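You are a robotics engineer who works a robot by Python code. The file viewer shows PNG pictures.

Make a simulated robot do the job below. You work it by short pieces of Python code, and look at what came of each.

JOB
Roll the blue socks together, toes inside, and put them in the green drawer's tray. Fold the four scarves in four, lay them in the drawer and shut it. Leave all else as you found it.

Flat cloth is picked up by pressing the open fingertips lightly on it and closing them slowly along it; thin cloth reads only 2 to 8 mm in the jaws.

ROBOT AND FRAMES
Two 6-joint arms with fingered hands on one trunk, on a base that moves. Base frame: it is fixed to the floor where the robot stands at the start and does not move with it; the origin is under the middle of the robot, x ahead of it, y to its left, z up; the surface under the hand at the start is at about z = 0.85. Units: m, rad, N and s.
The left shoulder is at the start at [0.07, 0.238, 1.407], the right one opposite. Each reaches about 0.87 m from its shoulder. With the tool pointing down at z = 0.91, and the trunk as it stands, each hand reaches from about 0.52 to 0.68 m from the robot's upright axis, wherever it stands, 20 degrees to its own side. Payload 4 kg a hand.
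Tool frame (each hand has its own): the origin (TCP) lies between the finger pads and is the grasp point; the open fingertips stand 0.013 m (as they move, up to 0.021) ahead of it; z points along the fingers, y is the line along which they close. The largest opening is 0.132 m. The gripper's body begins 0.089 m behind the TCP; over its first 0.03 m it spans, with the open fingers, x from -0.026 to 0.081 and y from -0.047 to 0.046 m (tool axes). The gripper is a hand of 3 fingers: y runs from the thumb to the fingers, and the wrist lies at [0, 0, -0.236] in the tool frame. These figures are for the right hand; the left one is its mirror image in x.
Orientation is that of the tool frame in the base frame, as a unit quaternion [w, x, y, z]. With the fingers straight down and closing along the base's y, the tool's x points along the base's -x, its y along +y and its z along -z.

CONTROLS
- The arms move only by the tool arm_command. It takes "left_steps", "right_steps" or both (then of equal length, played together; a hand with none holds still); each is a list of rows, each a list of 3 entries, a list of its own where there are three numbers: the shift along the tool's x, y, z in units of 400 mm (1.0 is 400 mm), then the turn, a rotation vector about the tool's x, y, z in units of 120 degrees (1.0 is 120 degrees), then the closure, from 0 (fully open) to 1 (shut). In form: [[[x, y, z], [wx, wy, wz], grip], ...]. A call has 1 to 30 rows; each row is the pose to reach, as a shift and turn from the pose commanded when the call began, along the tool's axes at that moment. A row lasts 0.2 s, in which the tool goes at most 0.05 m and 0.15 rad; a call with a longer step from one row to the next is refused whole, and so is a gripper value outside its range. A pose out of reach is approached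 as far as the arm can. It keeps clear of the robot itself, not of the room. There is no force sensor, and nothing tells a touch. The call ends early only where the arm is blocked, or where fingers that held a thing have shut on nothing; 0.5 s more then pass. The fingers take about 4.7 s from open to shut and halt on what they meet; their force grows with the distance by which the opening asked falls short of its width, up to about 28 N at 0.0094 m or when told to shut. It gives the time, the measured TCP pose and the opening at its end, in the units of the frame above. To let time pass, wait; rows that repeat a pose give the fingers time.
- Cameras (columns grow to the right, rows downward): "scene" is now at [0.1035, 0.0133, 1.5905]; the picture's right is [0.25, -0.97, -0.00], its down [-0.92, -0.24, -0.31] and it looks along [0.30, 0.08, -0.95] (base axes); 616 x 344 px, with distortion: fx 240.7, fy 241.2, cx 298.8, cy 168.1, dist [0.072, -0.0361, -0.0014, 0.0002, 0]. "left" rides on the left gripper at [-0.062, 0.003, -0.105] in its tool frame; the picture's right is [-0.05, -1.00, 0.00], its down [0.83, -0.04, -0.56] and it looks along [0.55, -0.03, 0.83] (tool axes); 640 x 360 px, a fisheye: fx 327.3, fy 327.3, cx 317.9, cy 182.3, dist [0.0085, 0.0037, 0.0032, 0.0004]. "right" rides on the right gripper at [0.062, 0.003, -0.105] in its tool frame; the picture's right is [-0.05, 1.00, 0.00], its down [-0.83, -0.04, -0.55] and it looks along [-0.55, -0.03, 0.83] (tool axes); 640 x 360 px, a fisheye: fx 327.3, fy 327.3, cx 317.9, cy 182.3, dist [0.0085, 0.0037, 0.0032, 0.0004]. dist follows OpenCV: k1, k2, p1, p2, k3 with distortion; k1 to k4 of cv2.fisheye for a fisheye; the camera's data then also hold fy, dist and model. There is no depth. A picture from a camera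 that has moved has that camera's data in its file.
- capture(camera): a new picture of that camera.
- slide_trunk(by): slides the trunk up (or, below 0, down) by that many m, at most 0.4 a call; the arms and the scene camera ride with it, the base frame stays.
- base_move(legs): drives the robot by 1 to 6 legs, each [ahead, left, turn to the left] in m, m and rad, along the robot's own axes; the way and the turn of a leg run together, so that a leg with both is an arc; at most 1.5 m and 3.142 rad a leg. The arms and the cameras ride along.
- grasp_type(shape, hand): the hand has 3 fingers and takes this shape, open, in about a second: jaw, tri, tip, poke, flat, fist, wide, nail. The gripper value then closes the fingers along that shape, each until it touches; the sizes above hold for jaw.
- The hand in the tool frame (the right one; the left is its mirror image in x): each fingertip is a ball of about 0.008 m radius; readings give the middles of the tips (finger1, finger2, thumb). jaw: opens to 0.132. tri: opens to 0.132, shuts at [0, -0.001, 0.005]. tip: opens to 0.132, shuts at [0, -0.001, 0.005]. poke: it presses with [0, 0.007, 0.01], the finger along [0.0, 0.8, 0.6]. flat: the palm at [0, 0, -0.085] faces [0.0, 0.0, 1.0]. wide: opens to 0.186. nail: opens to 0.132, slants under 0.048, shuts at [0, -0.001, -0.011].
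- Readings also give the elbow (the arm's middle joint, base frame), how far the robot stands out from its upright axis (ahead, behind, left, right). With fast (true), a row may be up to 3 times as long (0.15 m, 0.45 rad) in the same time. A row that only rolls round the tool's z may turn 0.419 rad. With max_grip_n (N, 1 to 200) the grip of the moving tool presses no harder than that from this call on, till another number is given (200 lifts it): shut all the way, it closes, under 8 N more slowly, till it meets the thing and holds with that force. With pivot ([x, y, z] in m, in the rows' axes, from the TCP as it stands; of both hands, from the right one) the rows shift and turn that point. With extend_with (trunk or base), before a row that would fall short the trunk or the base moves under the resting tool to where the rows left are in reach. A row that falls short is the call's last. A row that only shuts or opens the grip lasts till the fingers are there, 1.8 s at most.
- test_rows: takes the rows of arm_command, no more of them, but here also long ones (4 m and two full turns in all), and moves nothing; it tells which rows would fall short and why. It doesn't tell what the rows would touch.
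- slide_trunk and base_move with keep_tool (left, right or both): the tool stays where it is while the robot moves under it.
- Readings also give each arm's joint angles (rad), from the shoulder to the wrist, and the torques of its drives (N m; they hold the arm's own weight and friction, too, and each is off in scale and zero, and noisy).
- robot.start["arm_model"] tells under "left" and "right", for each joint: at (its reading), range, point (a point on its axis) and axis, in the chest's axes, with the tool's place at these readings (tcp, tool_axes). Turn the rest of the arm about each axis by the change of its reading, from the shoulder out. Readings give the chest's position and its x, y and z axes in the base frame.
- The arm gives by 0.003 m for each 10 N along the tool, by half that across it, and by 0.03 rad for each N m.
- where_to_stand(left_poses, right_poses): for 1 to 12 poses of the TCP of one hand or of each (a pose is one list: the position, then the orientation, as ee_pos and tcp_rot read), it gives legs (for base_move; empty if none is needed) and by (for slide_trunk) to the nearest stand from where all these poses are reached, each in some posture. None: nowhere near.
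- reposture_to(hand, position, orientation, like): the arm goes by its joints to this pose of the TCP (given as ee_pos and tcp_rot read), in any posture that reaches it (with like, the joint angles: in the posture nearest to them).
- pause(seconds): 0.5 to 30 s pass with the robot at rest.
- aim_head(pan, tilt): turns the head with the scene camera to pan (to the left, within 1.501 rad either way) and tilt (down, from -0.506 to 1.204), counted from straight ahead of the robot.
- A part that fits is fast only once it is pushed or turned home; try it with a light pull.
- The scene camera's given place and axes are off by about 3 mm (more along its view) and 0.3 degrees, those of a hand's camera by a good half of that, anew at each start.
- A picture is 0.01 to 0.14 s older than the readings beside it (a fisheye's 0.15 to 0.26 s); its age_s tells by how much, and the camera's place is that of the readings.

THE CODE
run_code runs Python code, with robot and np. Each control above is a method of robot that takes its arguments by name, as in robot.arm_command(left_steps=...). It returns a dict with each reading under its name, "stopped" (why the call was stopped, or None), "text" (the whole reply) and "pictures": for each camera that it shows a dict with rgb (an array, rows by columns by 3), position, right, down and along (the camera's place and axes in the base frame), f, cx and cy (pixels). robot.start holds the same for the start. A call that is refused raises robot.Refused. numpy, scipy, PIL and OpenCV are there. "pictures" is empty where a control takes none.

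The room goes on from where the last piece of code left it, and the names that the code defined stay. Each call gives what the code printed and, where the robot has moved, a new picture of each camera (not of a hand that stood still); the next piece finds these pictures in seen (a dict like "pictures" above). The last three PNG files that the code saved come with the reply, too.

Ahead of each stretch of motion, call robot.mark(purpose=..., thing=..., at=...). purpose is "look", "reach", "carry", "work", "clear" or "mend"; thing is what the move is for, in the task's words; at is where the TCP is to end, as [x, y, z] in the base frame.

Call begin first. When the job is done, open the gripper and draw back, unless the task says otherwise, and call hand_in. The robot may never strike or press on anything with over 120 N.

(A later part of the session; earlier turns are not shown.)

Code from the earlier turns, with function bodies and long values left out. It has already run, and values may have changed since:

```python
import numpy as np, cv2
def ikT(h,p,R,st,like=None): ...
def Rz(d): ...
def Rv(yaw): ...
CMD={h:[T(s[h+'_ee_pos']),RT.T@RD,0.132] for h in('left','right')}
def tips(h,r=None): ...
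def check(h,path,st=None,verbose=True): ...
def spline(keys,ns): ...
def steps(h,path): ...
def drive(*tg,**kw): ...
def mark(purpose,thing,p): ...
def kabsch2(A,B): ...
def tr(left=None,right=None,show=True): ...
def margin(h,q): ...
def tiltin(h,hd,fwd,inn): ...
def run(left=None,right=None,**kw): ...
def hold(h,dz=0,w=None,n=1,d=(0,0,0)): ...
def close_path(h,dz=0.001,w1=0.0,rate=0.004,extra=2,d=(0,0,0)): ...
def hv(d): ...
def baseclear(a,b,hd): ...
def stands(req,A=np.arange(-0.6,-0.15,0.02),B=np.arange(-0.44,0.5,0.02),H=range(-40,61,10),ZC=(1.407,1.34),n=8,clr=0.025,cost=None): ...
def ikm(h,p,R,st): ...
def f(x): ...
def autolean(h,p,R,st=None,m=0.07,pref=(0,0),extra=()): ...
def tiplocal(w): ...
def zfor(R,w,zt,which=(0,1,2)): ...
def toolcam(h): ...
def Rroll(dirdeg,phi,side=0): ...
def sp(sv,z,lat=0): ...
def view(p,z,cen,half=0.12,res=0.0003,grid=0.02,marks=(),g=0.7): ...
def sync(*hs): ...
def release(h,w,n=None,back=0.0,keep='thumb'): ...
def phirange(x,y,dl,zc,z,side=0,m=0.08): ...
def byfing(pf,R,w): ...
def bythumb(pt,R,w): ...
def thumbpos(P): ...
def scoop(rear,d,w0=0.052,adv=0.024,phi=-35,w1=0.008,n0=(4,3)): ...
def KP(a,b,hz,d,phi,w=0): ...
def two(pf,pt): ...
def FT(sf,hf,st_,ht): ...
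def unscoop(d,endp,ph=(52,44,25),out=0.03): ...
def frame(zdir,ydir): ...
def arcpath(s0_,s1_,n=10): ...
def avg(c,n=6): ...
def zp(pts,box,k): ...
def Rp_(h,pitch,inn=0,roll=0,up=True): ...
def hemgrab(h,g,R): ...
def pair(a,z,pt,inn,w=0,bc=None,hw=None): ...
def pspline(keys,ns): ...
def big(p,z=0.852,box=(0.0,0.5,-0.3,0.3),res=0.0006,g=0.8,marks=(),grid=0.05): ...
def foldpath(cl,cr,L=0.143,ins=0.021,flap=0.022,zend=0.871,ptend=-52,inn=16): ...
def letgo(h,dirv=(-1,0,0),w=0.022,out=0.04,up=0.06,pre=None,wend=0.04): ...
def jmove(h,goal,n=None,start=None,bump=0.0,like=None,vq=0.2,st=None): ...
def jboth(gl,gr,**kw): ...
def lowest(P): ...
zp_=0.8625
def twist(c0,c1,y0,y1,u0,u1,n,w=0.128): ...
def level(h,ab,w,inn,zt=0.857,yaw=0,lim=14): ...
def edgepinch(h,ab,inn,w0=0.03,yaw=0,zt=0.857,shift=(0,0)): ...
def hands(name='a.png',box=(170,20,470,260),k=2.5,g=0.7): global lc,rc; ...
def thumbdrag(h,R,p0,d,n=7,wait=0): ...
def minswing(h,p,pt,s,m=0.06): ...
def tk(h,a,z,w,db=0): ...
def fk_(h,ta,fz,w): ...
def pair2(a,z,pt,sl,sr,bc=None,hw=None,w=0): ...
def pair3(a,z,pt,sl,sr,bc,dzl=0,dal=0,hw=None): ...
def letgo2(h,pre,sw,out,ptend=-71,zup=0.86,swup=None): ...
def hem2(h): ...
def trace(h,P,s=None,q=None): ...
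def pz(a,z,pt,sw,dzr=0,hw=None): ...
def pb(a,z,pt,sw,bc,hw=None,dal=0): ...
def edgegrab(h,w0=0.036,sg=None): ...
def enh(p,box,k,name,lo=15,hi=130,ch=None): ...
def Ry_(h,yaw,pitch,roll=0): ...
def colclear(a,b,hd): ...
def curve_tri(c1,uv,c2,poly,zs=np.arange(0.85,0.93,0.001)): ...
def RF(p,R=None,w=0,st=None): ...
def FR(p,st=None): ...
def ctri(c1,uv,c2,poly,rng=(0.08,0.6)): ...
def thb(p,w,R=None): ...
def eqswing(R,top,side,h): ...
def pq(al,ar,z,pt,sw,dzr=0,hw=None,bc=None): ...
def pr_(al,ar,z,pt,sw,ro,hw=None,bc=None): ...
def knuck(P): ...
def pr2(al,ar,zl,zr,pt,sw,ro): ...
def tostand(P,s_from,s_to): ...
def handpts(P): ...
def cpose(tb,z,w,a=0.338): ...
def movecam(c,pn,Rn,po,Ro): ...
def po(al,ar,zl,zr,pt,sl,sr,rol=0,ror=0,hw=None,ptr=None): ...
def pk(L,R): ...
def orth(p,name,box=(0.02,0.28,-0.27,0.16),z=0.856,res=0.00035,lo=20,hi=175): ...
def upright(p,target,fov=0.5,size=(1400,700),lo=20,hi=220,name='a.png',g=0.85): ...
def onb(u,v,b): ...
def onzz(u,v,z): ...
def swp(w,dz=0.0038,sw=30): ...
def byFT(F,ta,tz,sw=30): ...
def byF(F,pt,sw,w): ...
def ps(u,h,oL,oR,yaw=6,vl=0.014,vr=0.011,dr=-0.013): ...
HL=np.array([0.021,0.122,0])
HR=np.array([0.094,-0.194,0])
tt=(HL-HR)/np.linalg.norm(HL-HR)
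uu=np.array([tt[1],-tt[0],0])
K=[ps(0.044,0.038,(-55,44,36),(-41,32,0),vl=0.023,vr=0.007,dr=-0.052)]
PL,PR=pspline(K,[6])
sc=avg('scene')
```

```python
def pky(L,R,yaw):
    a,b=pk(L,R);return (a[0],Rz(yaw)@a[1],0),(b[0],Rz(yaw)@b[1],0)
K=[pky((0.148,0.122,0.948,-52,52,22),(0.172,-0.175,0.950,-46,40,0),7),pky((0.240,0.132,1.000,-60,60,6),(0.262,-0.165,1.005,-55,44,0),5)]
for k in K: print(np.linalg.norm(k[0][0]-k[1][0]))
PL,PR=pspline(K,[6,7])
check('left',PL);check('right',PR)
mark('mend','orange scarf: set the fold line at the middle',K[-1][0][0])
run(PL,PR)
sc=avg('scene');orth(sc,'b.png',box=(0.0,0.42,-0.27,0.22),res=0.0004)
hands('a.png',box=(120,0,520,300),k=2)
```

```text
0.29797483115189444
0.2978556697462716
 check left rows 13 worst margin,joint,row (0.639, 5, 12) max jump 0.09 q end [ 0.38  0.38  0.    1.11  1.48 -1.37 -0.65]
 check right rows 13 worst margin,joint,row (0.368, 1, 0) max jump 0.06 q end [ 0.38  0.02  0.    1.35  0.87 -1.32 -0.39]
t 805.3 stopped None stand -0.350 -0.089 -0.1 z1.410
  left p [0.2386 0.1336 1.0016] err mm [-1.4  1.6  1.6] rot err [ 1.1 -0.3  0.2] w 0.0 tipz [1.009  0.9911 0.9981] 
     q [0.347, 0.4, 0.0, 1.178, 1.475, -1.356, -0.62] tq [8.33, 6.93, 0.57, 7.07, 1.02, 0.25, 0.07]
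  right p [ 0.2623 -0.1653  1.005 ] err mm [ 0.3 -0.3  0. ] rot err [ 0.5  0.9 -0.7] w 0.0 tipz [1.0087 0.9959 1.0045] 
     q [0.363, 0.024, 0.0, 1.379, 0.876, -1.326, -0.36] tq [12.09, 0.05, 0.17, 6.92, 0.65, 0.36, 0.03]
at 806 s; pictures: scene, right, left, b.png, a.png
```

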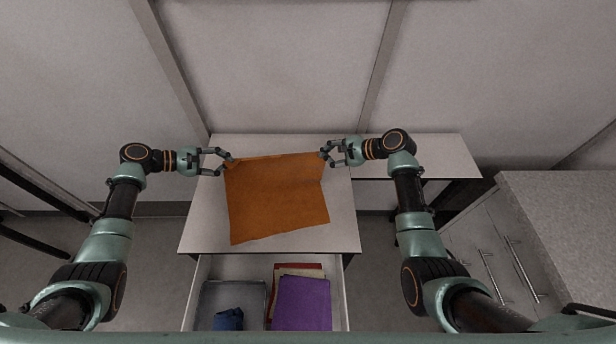

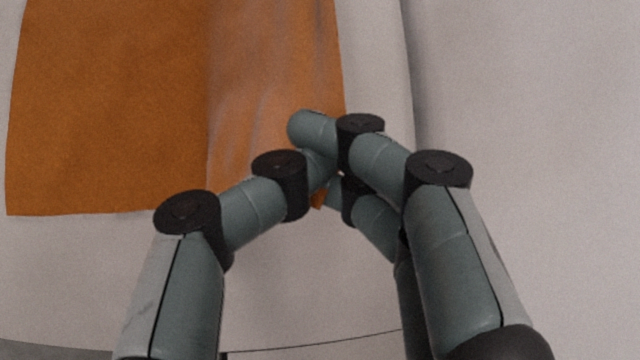

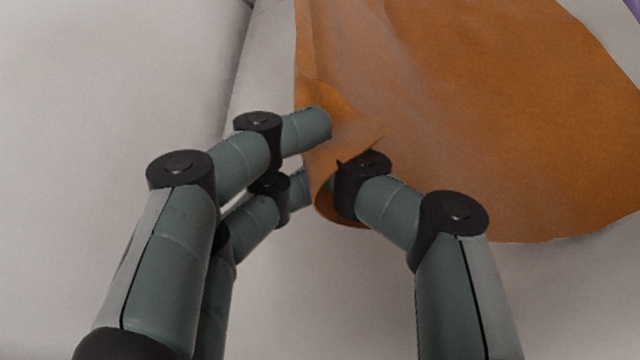

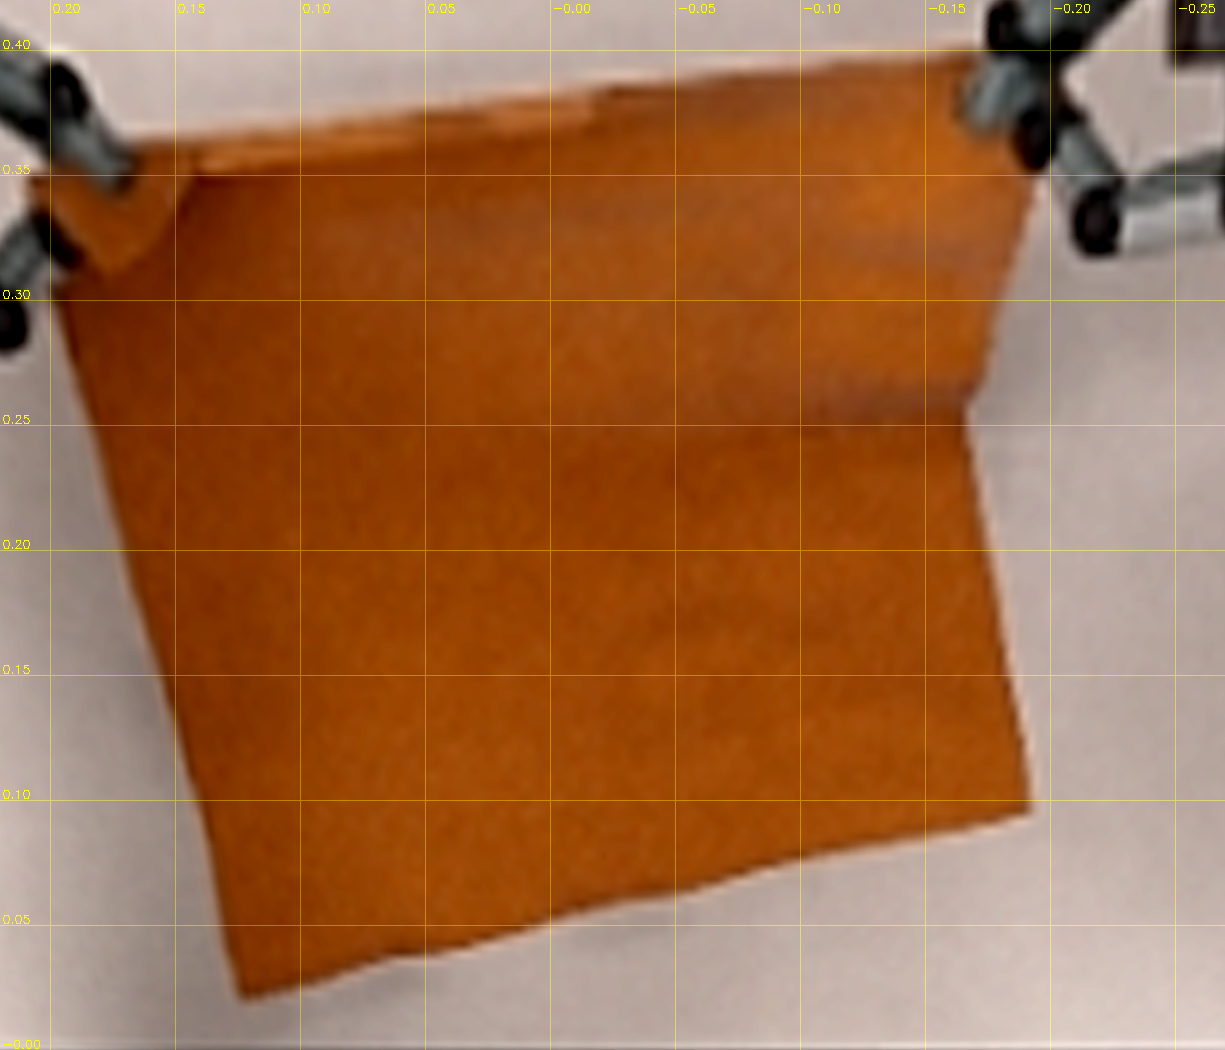

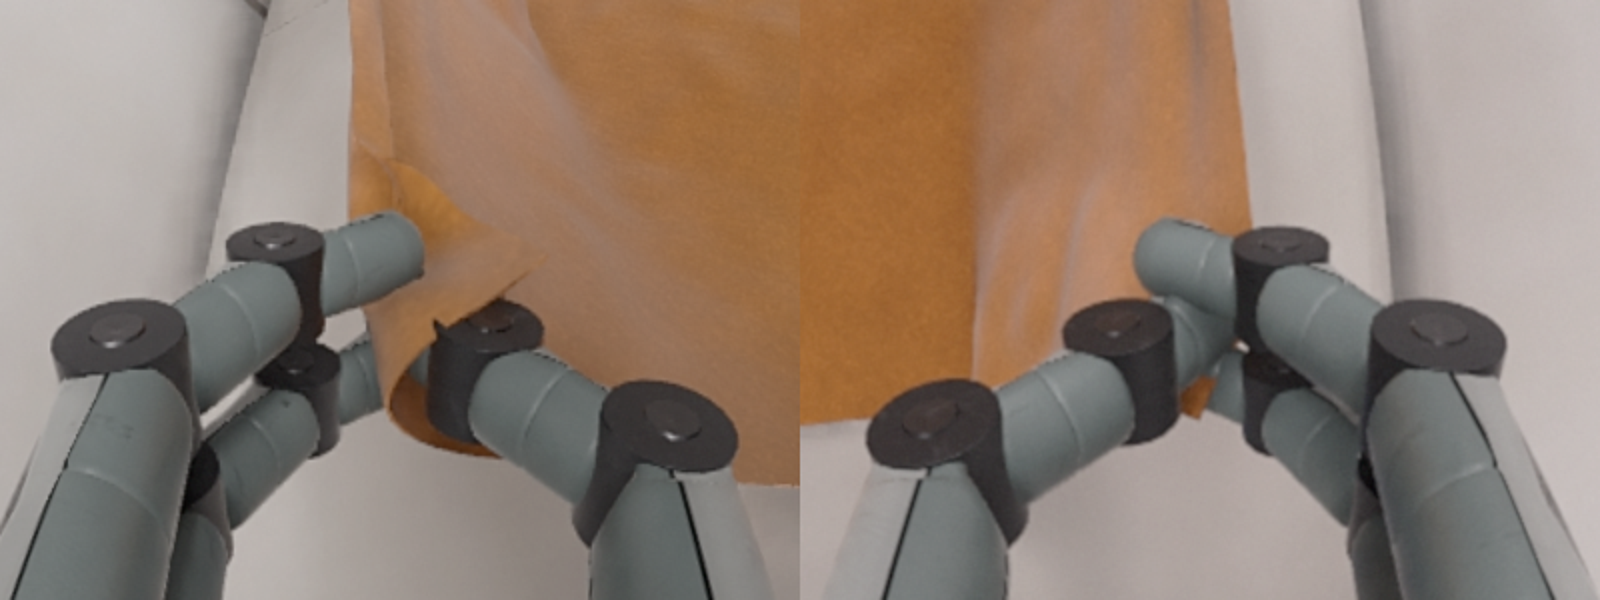

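```python
HL=np.array([0.021,0.124,0]);HR=np.array([0.095,-0.192,0])
tt=(HL-HR)/np.linalg.norm(HL-HR);uu=np.array([tt[1],-tt[0],0])
def ps2(ul,ur,h,oL,oR,vl=0.02,yaw=11,D=0.298,hr=None):
    pl=HL+uu*ul-tt*vl+[0,-0.002,0.85+h];dv=np.sqrt(D**2-(ul-ur)**2)
    pr=pl+uu*(ur-ul)-tt*dv+[0.001,0,(hr-h) if hr else 0]
    return (pl,Rz(yaw)@Rp_('left',*oL),0),(pr,Rz(yaw)@Rp_('right',*oR),0)
K=[ps2(0.19,0.178,0.135,(-58,60,5),(-53,40,0),vl=0.028,yaw=8),ps2(0.157,0.148,0.113,(-55,59,4),(-49,36,0),vl=0.023,yaw=10),ps2(0.108,0.088,0.07,(-50,58,3),(-44,31,0),vl=0.02)]
for k in K: print(k[0][0],k[1][0],np.linalg.norm(k[0][0]-k[1][0]))
PL,PR=pspline(K,[3,4,6])
check('left',PL);check('right',PR);print(knuck(PL),knuck(PR))
mark('work','orange scarf: lay the top half down',K[-1][0][0])
run(PL,PR)
sc=avg('scene');orth(sc,'b.png',box=(0.0,0.3,-0.27,0.22),res=0.0004)
hands('a.png',box=(120,0,520,300),k=2)
```

```text
[0.2124 0.1381 0.985 ] [ 0.2696 -0.1546  0.985 ] 0.29819023321776117
[0.1791 0.1354 0.963 ] [ 0.2393 -0.1567  0.963 ] 0.2982001096154895
[0.1307 0.1272 0.92  ] [ 0.18   -0.1669  0.92  ] 0.29816378128000937
 check left rows 13 worst margin,joint,row (0.673, 5, 0) max jump 0.05 q end [-0.12  0.42  0.    1.44  1.65 -1.   -0.85]
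 check right rows 13 worst margin,joint,row (0.259, 1, 10) max jump 0.04 q end [-0.02 -0.04  0.    1.59  0.77 -1.04 -0.66]
[0.916 0.901 0.914 0.9   0.942 1.004 0.917 0.979 0.988 0.956] [0.912 0.92  0.905 0.913 0.939 1.005 0.954 1.02  0.974 0.993]
t 808.9 stopped None stand -0.352 -0.089 -0.1 z1.410
  left p [0.1295 0.1299 0.9203] err mm [-1.2  2.8  0.3] rot err [ 0.8 -0.3  0.2] w 0.0 tipz [0.9273 0.9109 0.9161] 
     q [-0.136, 0.435, 0.0, 1.466, 1.653, -0.988, -0.848] tq [3.96, 7.54, 0.5, 6.45, 0.72, 0.1, 0.06]
  right p [ 0.1793 -0.165   0.9211] err mm [-0.8  2.   1.1] rot err [ 0.3  0.9 -0.9] w 0.0 tipz [0.922  0.9145 0.9207] 
     q [-0.021, -0.045, 0.0, 1.604, 0.754, -1.049, -0.627] tq [7.91, -0.25, 0.22, 6.72, 0.51, 0.59, -0.04]
at 809 s; pictures: scene, right, left, b.png, a.png
```

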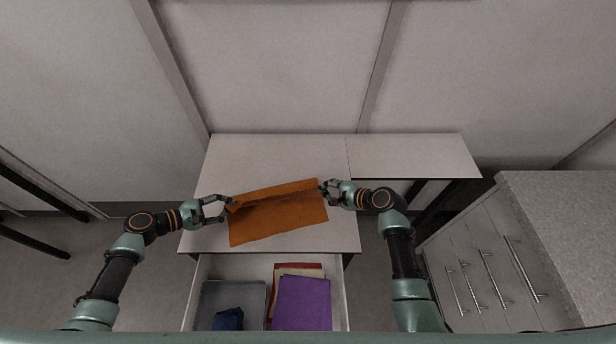

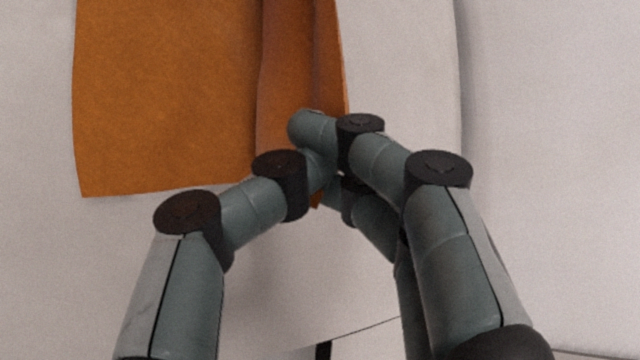

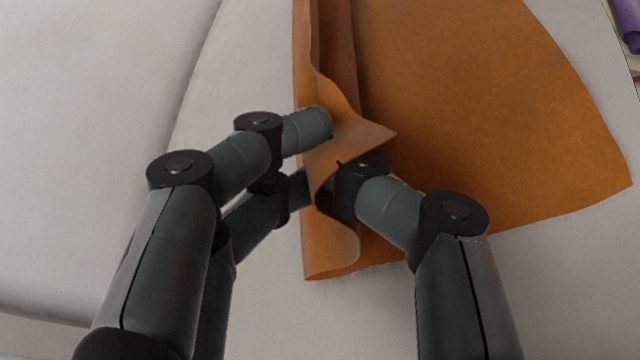

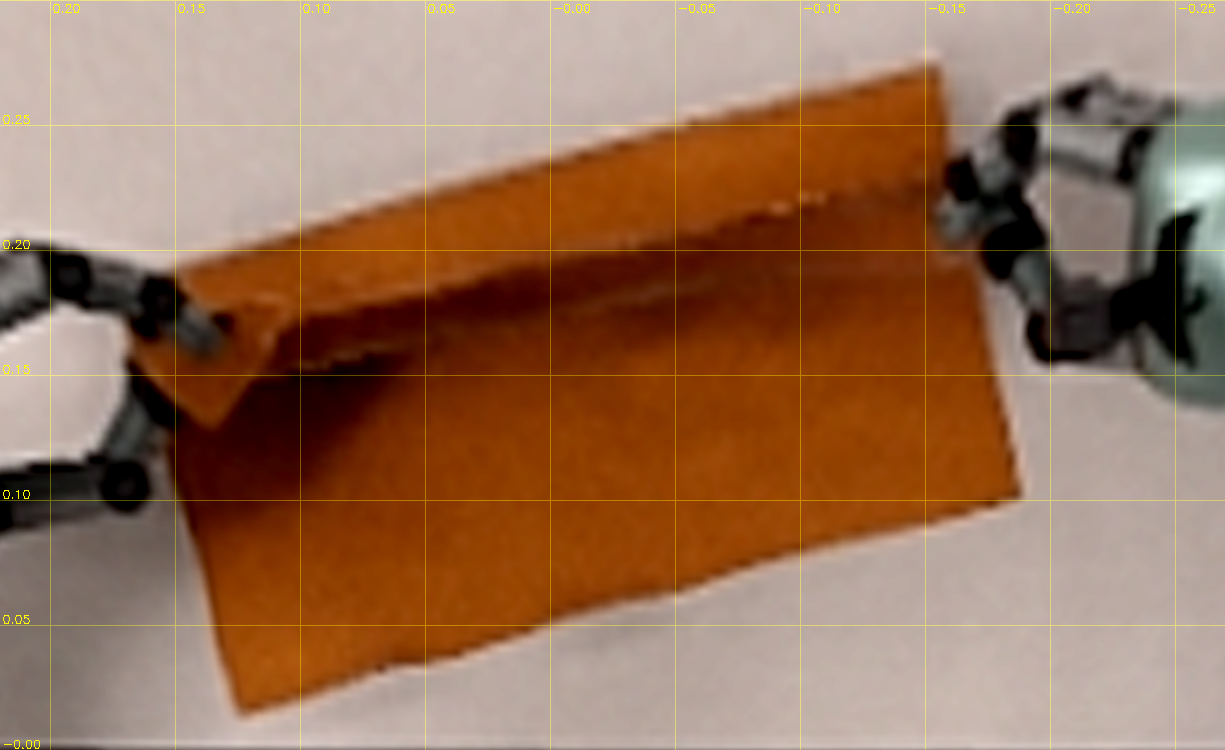

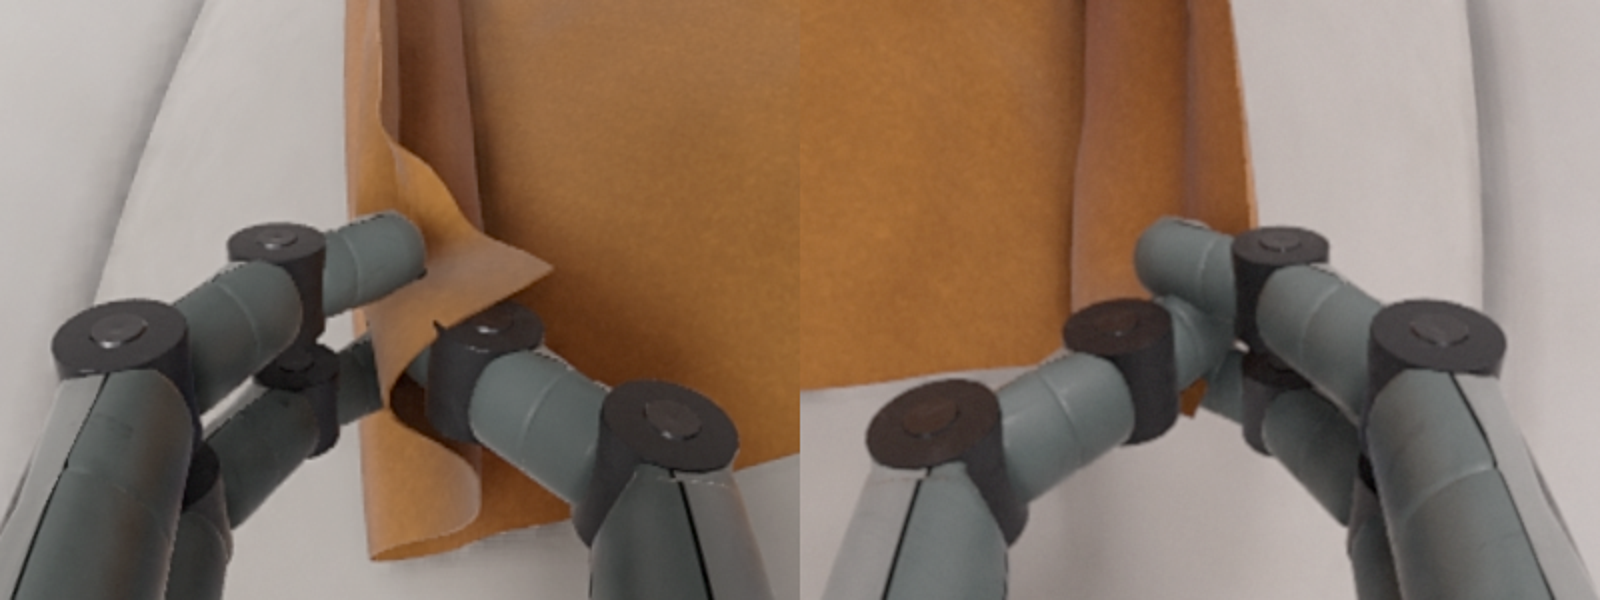

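```python
HL=np.array([0.013,0.123,0]);HR=np.array([0.102,-0.188,0])
tt=(HL-HR)/np.linalg.norm(HL-HR);uu=np.array([tt[1],-tt[0],0])
K=[ps2(0.080,0.050,0.052,(-48,58,3),(-41,29,0),vl=0.024,yaw=13),ps2(0.050,0.022,0.034,(-46,57,3),(-39,28,0),vl=0.023,yaw=14,hr=0.030)]
for k in K: print(k[0][0],k[1][0],np.linalg.norm(k[0][0]-k[1][0]))
PL,PR=pspline(K,[4,5])
check('left',PL);check('right',PR);print(knuck(PL),knuck(PR),lowest(PL),lowest(PR))
run(PL,PR)
sc=avg('scene');orth(sc,'b.png',box=(-0.02,0.3,-0.27,0.22),res=0.0004)
hands('a.png',box=(120,0,520,300),k=2)
```

```text
[0.0965 0.1199 0.902 ] [ 0.1502 -0.1734  0.902 ] 0.29817857005896875
[0.0674 0.1126 0.884 ] [ 0.1231 -0.1803  0.88  ] 0.29821202671917035
 check left rows 9 worst margin,joint,row (0.82, 0, 8) max jump 0.03 q end [-0.33  0.38  0.    1.52  1.74 -0.85 -1.07]
 check right rows 9 worst margin,joint,row (0.27, 1, 0) max jump 0.03 q end [-0.19  0.    0.    1.61  0.93 -0.89 -0.9 ]
[0.876 0.863 0.876 0.863 0.901 0.968 0.878 0.945 0.952 0.923] [0.868 0.875 0.863 0.87  0.894 0.965 0.906 0.977 0.937 0.952] 0.869 0.864
t 811.2 stopped None stand -0.353 -0.089 -0.1 z1.410
  left p [0.0663 0.1156 0.8838] err mm [-1.1  2.9 -0.2] rot err [ 1.  -0.   0.4] w 0.0 tipz [0.8904 0.875  0.8795] 
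     q [-0.349, 0.387, 0.0, 1.543, 1.73, -0.827, -1.056] tq [1.7, 6.38, 0.61, 6.03, 0.8, 0.04, -0.01]
  right p [ 0.1213 -0.1779  0.8815] err mm [-1.8  2.4  1.5] rot err [ 0.6  1.  -0.9] w 0.0 tipz [0.8817 0.8758 0.8813] 
     q [-0.206, -0.01, 0.0, 1.627, 0.913, -0.892, -0.867] tq [4.52, -0.17, 0.06, 6.51, 0.54, 0.53, -0.06]
at 811 s; pictures: scene, right, left, b.png, a.png
```

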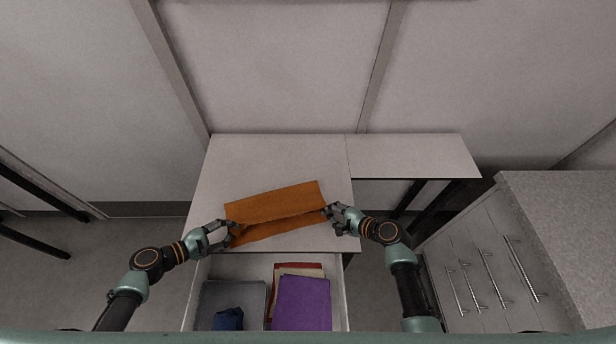

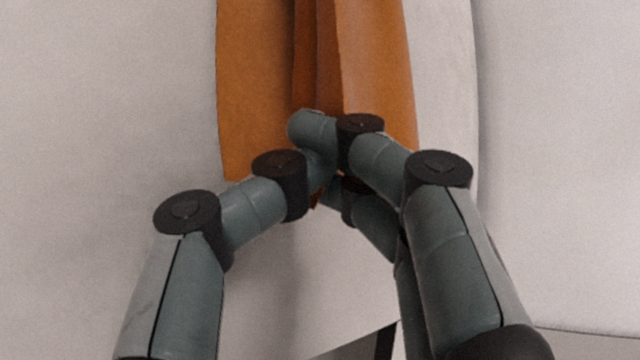

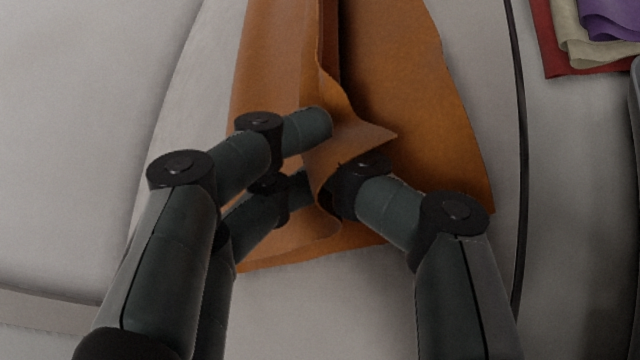

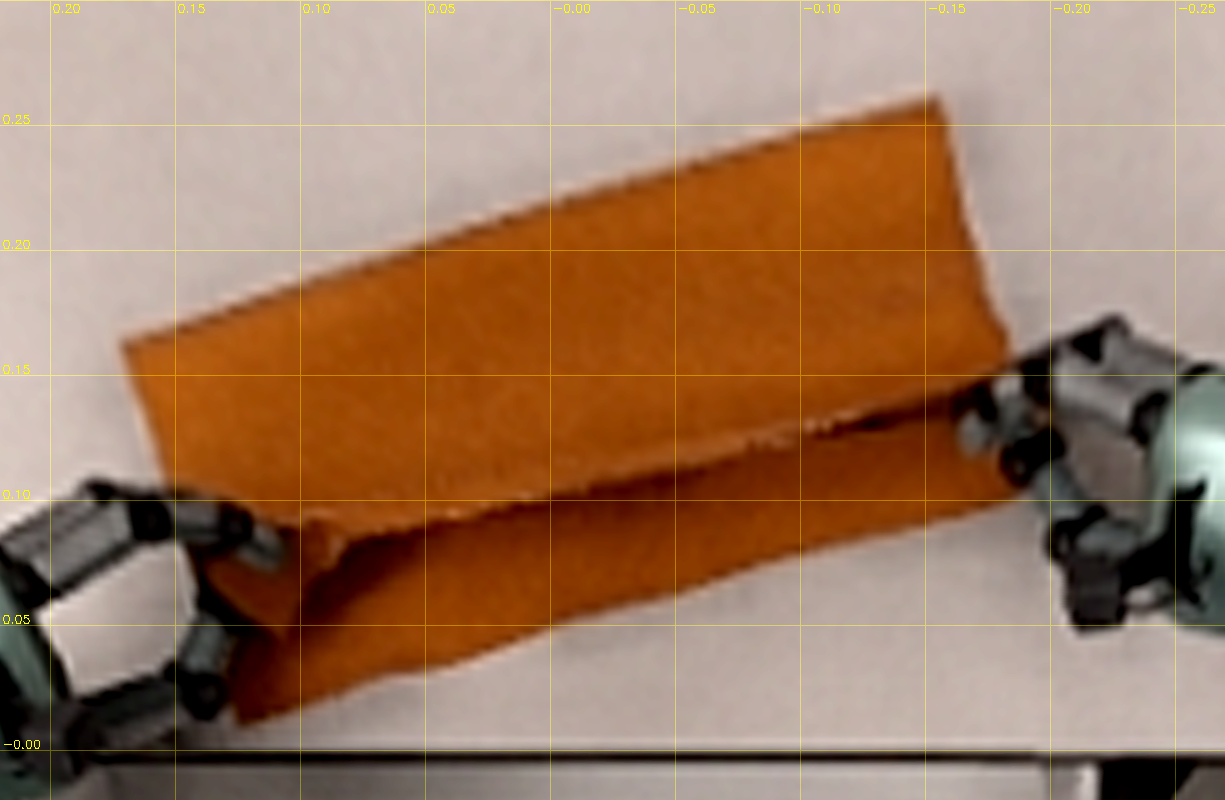

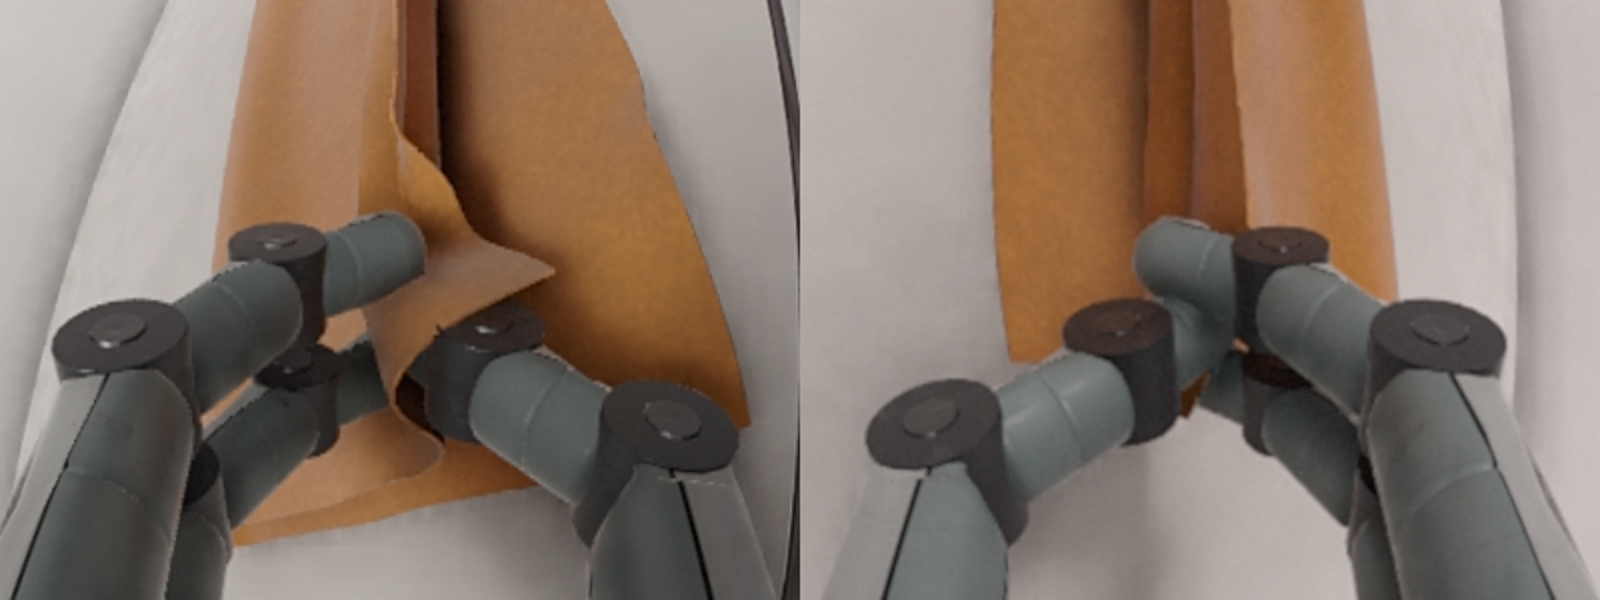

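```python
K=[ps2(0.034,0.003,0.0265,(-47,56,5),(-39,28,0),vl=0.023,yaw=14,hr=0.0215)]
for k in K: print(k[0][0],k[1][0],np.linalg.norm(k[0][0]-k[1][0]))
PL,PR=pspline(K,[4])
check('left',PL);check('right',PR);print(knuck(PL),knuck(PR),lowest(PL),lowest(PR))
run(PL,PR)
sc=avg('scene');orth(sc,'b.png',box=(-0.02,0.3,-0.27,0.22),res=0.0004)
hands('a.png',box=(120,0,520,300),k=2)
```

```text
[0.052  0.1082 0.8765] [ 0.1048 -0.1852  0.8715] 0.2982171695462375
 check left rows 4 worst margin,joint,row (0.781, 0, 3) max jump 0.01 q end [-0.37  0.37  0.    1.54  1.72 -0.83 -1.09]
 check right rows 4 worst margin,joint,row (0.342, 1, 0) max jump 0.01 q end [-0.24  0.01  0.    1.62  0.97 -0.87 -0.93]
[0.869 0.856 0.868 0.855 0.895 0.962 0.873 0.94  0.946 0.917] [0.859 0.866 0.855 0.862 0.885 0.957 0.897 0.969 0.928 0.943] 0.861 0.855
t 812.6 stopped None stand -0.353 -0.089 -0.1 z1.410
  left p [0.051  0.1111 0.877 ] err mm [-1.   2.9  0.5] rot err [0.7 0.  0.4] w 0.0 tipz [0.8833 0.8684 0.8727] 
     q [-0.389, 0.377, 0.0, 1.566, 1.717, -0.808, -1.086] tq [0.86, 5.23, 0.5, 5.89, 0.58, -0.02, 0.07]
  right p [ 0.1026 -0.1824  0.8736] err mm [-2.2  2.8  2.1] rot err [ 0.6  1.  -0.9] w 0.0 tipz [0.8738 0.8679 0.8734] 
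     q [-0.255, 0.003, 0.0, 1.644, 0.948, -0.871, -0.901] tq [3.75, 0.38, 0.3, 6.93, 0.51, 0.33, 0.05]
at 813 s; pictures: scene, right, left, b.png, a.png
```

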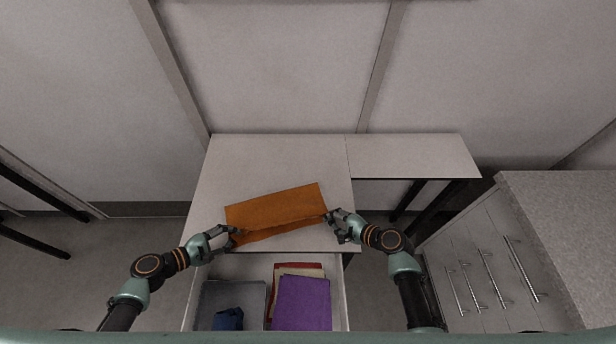

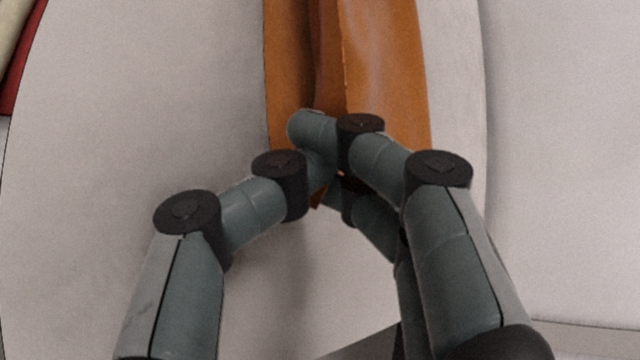

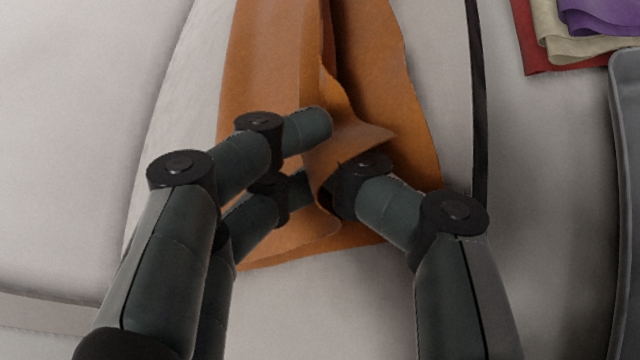

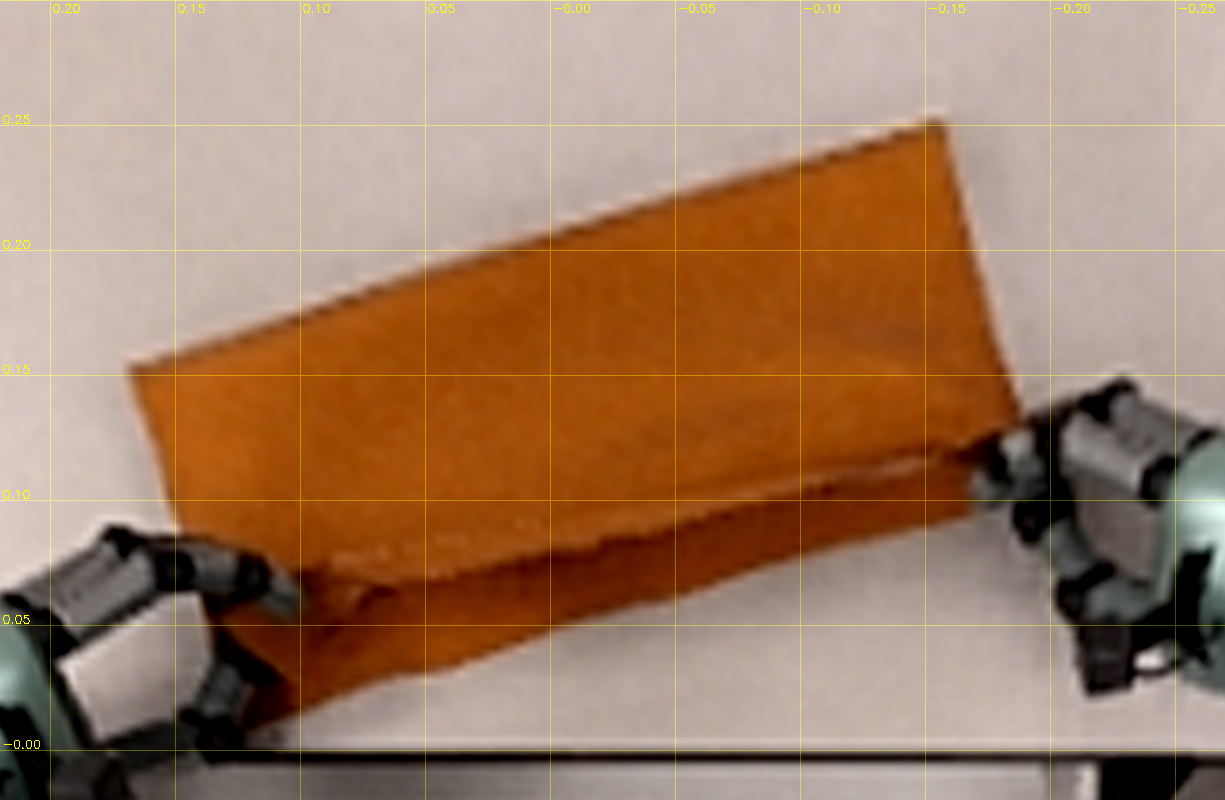

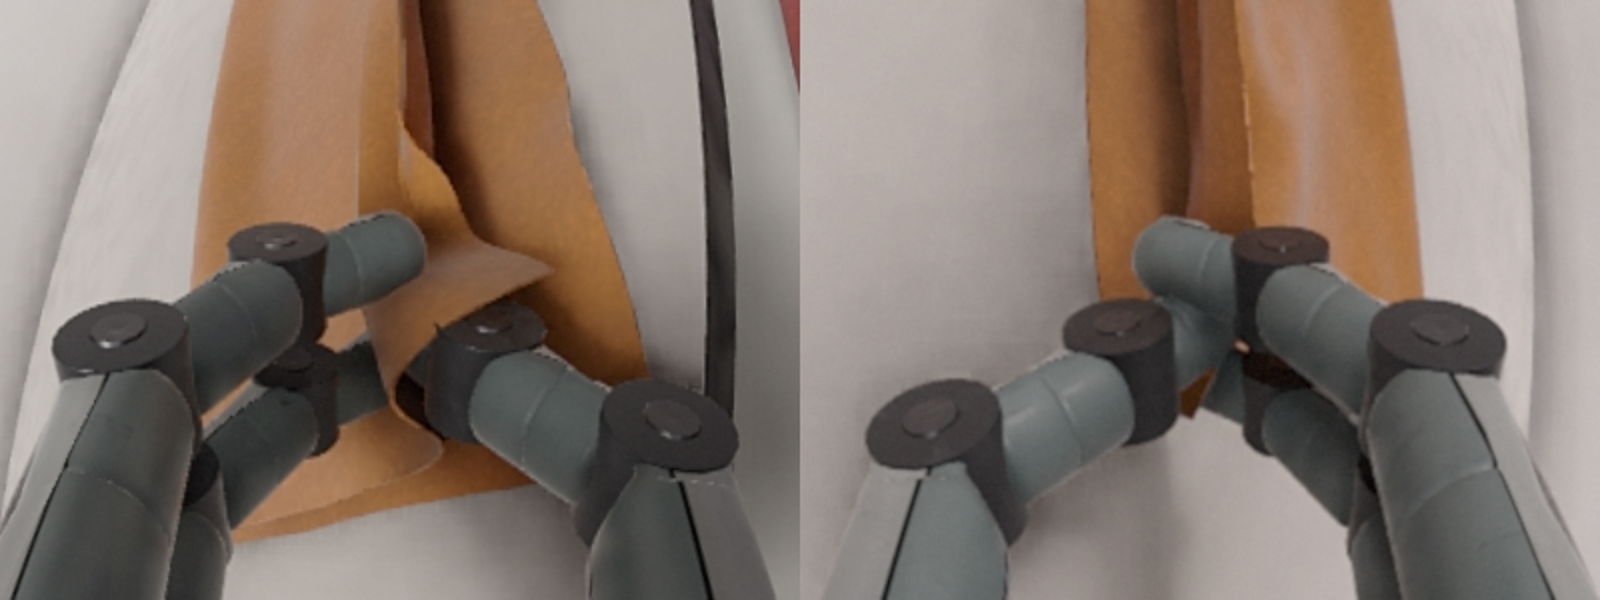

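```python
def f2pos(P,h): 
    L=tiplocal(0.0);return P[0]+P[1]@L[1 if h=='right' else 0]
def byF2(h,F,R,w): return (np.array(F)-R@tiplocal(w)[1 if h=='right' else 0],R,w)
FL=f2pos(CMD['left'],'left');FR=f2pos(CMD['right'],'right');print(FL,FR)
RL1=Rz(14)@Rp_('left',-68,52,4);RR1=Rz(14)@Rp_('right',-64,28,0)
KL=[CMD['left'],byF2('left',FL-0.003*uu,Rz(14)@Rp_('left',-58,54,5),0.011),byF2('left',FL-0.008*uu+0.004*tt,RL1,0.022),byF2('left',FL-0.018*uu+0.04*tt+[0,0,0.003],RL1,0.03),byF2('left',FL-0.01*uu+0.05*tt+[0,0,0.05],Rz(14)@Rp_('left',-72,45,0),0.036)]
KR=[CMD['right'],byF2('right',FR-0.004*uu,Rz(14)@Rp_('right',-52,28,0),0.011),byF2('right',FR-0.008*uu-0.004*tt,RR1,0.022),byF2('right',FR-0.016*uu-0.042*tt+[0,0,0.003],RR1,0.03),byF2('right',FR-0.01*uu-0.05*tt+[0,0,0.05],Rz(14)@Rp_('right',-68,28,0),0.036)]
PL=spline(KL,[3,2,4,4]);PR=spline(KR,[3,2,4,4])
check('left',PL);check('right',PR);print(knuck(PL),knuck(PR),lowest(PL),lowest(PR))
print([round(min(handpts(x)[:,2]),3) for x in PL],[round(min(handpts(x)[:,2]),3) for x in PR])
mark('clear','orange scarf',KL[-1][0])
run(PL,PR)
sc=avg('scene');orth(sc,'b.png',box=(-0.03,0.29,-0.27,0.22),res=0.0004)
hands('a.png',box=(120,0,520,300),k=2)
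```

```text
[0.0659 0.1139 0.8738] [ 0.1192 -0.1901  0.8714]
 check left rows 13 worst margin,joint,row (0.591, 3, 12) max jump 0.15 q end [-0.49  0.67  0.    1.92  1.36 -0.88 -0.02]
 check right rows 13 worst margin,joint,row (0.309, 1, 4) max jump 0.11 q end [-0.05  0.14  0.    1.79  0.7  -1.49 -0.29]
[0.873 0.859 0.87  0.857 0.9   0.963 0.877 0.94  0.944 0.907] [0.863 0.871 0.856 0.864 0.892 0.959 0.905 0.972 0.921 0.943] 0.858 0.852
[np.float64(0.855), np.float64(0.856), np.float64(0.857), np.float64(0.859), np.float64(0.862), np.float64(0.862), np.float64(0.862), np.float64(0.862), np.float64(0.862), np.float64(0.868), np.float64(0.88), np.float64(0.898), np.float64(0.917)] [np.float64(0.855), np.float64(0.856), np.float64(0.858), np.float64(0.86), np.float64(0.864), np.float64(0.864), np.float64(0.864), np.float64(0.863), np.float64(0.863), np.float64(0.868), np.float64(0.88), np.float64(0.895), np.float64(0.913)]
t 815.9 stopped None stand -0.352 -0.089 -0.1 z1.410
  left p [0.0147 0.1498 0.9275] err mm [-1.5  2.2  0.3] rot err [ 0.9 -0.2  0.5] w 0.0347 tipz [0.9405 0.9226 0.9165] 
     q [-0.518, 0.691, 0.0, 1.95, 1.344, -0.846, 0.0] tq [0.88, 7.7, 0.49, 6.53, 0.48, 0.26, 0.03]
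  right p [ 0.0925 -0.2374  0.9232] err mm [-1.8  2.3  2.2] rot err [ 0.3  0.9 -0.7] w 0.0351 tipz [0.9343 0.9218 0.9097] 
     q [-0.065, 0.136, 0.0, 1.813, 0.7, -1.497, -0.262] tq [6.25, 1.31, 0.18, 6.77, 0.64, 0.32, 0.03]
at 816 s; pictures: scene, right, left, b.png, a.png
```

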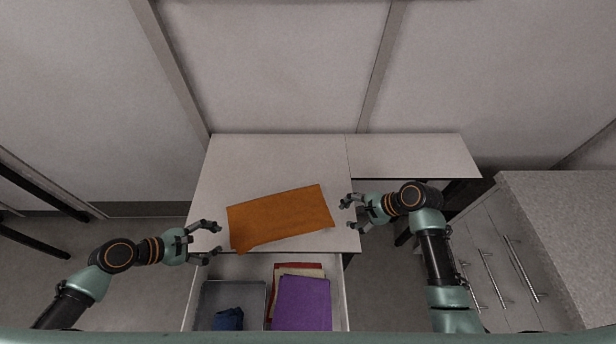

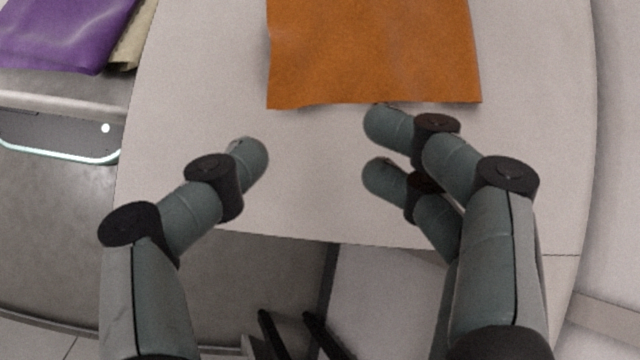

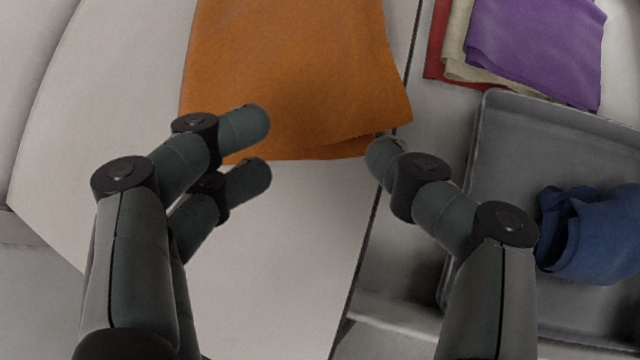

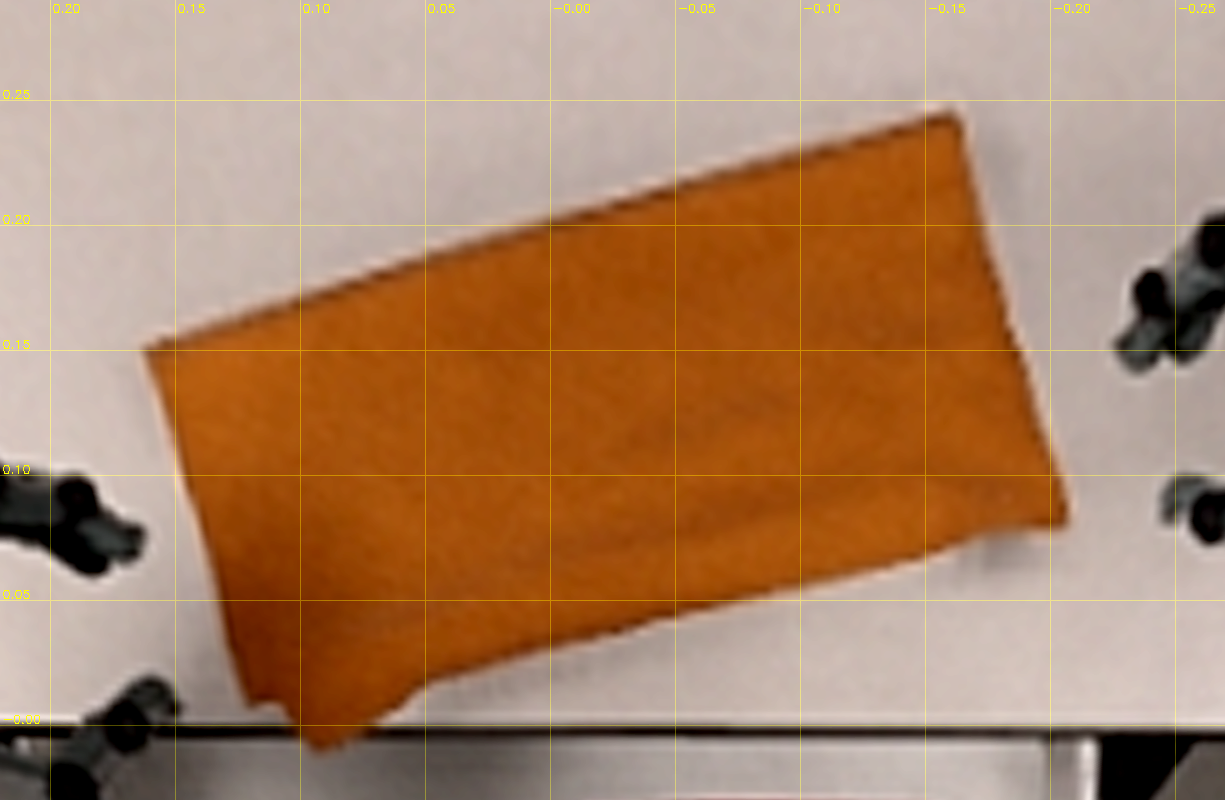

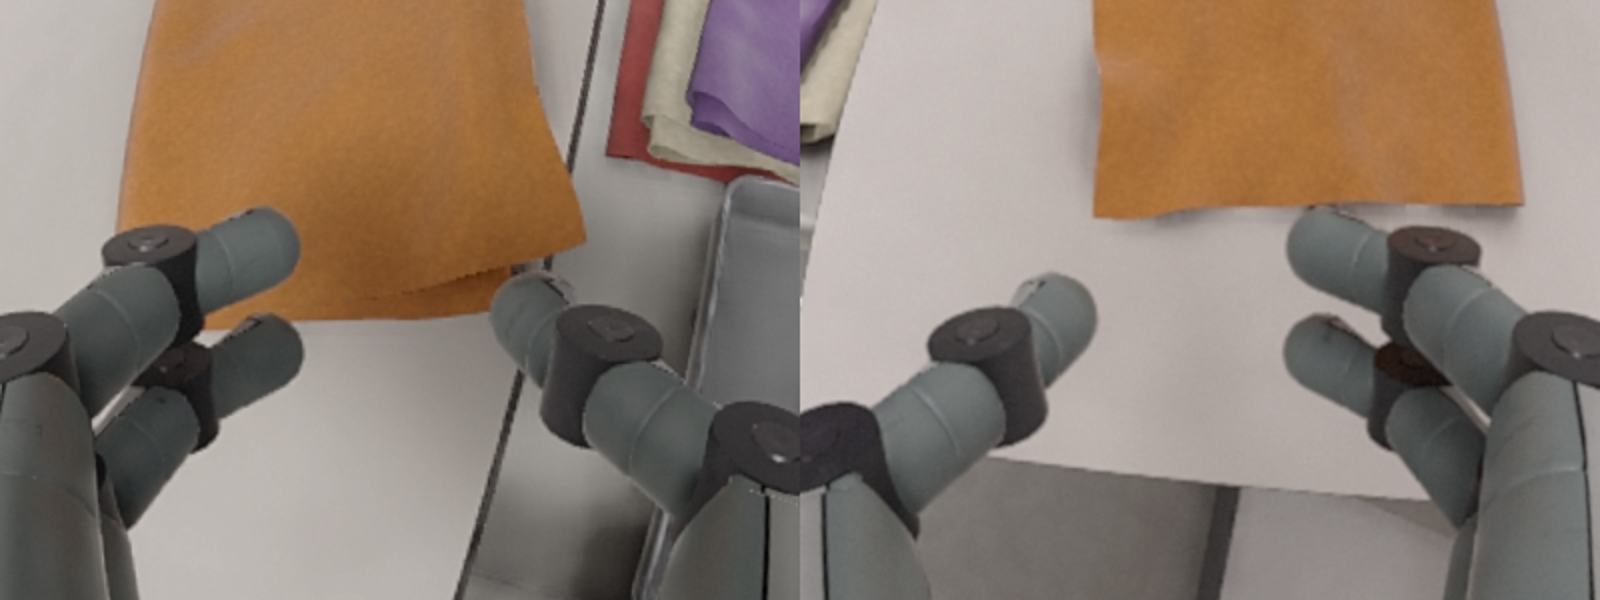

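```python
st1=(-0.35,-0.27,0.0,1.41)
c0=np.array([0.119,-0.022,0.8625]);c1=np.array([0.158,-0.095,0.8625]);print(zp_)
q=np.array([0.35,-0.13,0,1.35,-0.12,-1.7,1.6])
for y0,y1 in[(106,-3),(98,-11)]:
    qq=q
    for x in twist(c0,c1,y0,y1,-0.125,1,9):
        qq,m,j=ikT('left',x[0],x[1],st1,like=qq);print(np.round(x[0],3),np.round(qq,2),round(m,2),j)
```

```text
0.8625
[ 0.119 -0.022  0.862] [ 0.16  0.03  0.    1.5   0.03 -1.67  1.85] 0.34 5
[ 0.124 -0.031  0.862] [ 0.18  0.    0.    1.48  0.   -1.66  1.61] 0.34 1
[ 0.129 -0.04   0.862] [ 0.2  -0.02  0.    1.46 -0.02 -1.66  1.38] 0.29 1
[ 0.134 -0.049  0.862] [ 0.21 -0.04  0.    1.44 -0.04 -1.65  1.14] 0.25 1
[ 0.138 -0.058  0.862] [ 0.23 -0.07  0.    1.42 -0.06 -1.65  0.91] 0.2 1
[ 0.143 -0.068  0.862] [ 0.24 -0.09  0.    1.39 -0.08 -1.64  0.68] 0.16 1
[ 0.148 -0.077  0.862] [ 0.26 -0.11  0.    1.37 -0.1  -1.63  0.45] 0.12 1
[ 0.153 -0.086  0.862] [ 0.28 -0.13  0.    1.34 -0.12 -1.62  0.21] 0.08 1
[ 0.158 -0.095  0.862] [ 0.3  -0.15  0.    1.31 -0.14 -1.61 -0.01] 0.04 1
[ 0.119 -0.022  0.862] [ 0.16  0.03  0.    1.5   0.03 -1.67  1.71] 0.34 5
[ 0.124 -0.031  0.862] [ 0.18  0.    0.    1.48  0.   -1.66  1.47] 0.34 1
[ 0.129 -0.04   0.862] [ 0.2  -0.02  0.    1.46 -0.02 -1.66  1.24] 0.29 1
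[ 0.134 -0.049  0.862] [ 0.21 -0.04  0.    1.44 -0.04 -1.65  1.  ] 0.25 1
[ 0.138 -0.058  0.862] [ 0.23 -0.07  0.    1.42 -0.06 -1.65  0.77] 0.2 1
[ 0.143 -0.068  0.862] [ 0.24 -0.09  0.    1.39 -0.08 -1.64  0.54] 0.16 1
[ 0.148 -0.077  0.862] [ 0.26 -0.11  0.    1.37 -0.1  -1.63  0.31] 0.12 1
[ 0.153 -0.086  0.862] [ 0.28 -0.13  0.    1.34 -0.12 -1.62  0.08] 0.08 1
[ 0.158 -0.095  0.862] [ 0.3  -0.15  0.    1.31 -0.14 -1.61 -0.15] 0.04 1
at 816 s; pictures: none, as the robot has not moved
```

```python
mark('reach','orange scarf',c0)
drive((-0.35,-0.27,0))
G=(c0+[0,0,0.045],Rv(106.4),0.128)
P=jmove('left',G,like=np.array([0.16,0.03,0,1.5,0.03,-1.67,1.85]),bump=0.015)
print(len(P),lowest(P),steps('left',P))
run(left=P)
sc=avg('scene');orth(sc,'b.png',box=(-0.03,0.29,-0.27,0.22),res=0.0004)
print(tips('left'))
```

```text
t 817.6 stopped None stand -0.351 -0.265 -0.1 z1.410
  left p [ 0.0167 -0.0279  0.9267] err mm [-1.5  2.2  0.3] rot err [ 0.9 -0.2  0.5] w 0.0347 tipz [0.9397 0.9218 0.9157] 
     q [-0.518, 0.691, 0.0, 1.948, 1.344, -0.846, 0.0] tq [1.0, 6.45, 0.53, 6.66, 0.72, 0.3, -0.05]
  right p [ 0.0941 -0.415   0.9236] err mm [-1.8  2.3  2.2] rot err [ 0.3  0.9 -0.7] w 0.0351 tipz [0.9347 0.9222 0.9101] 
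     q [-0.065, 0.136, 0.0, 1.813, 0.702, -1.497, -0.262] tq [6.91, 2.06, 0.14, 6.25, 0.41, 0.24, -0.01]
18 0.864 (np.float64(0.009), np.float64(0.14))
t 822.2 stopped None stand -0.349 -0.271 -0.1 z1.410
  left p [ 0.1182 -0.0215  0.9087] err mm [-0.8  0.5  1.2] rot err [ 1.2 -0.2  0.3] w 0.1284 tipz [0.905  0.9048 0.9037] 
     q [0.159, 0.023, 0.0, 1.658, 0.002, -1.81, 1.861] tq [6.35, 1.33, 0.44, 7.16, 0.02, 0.14, -0.04]
[[ 0.1089  0.0517  0.905 ]
 [ 0.0856  0.0436  0.9048]
 [ 0.1388 -0.0913  0.9037]]
at 822 s; pictures: scene, right, left, b.png
```

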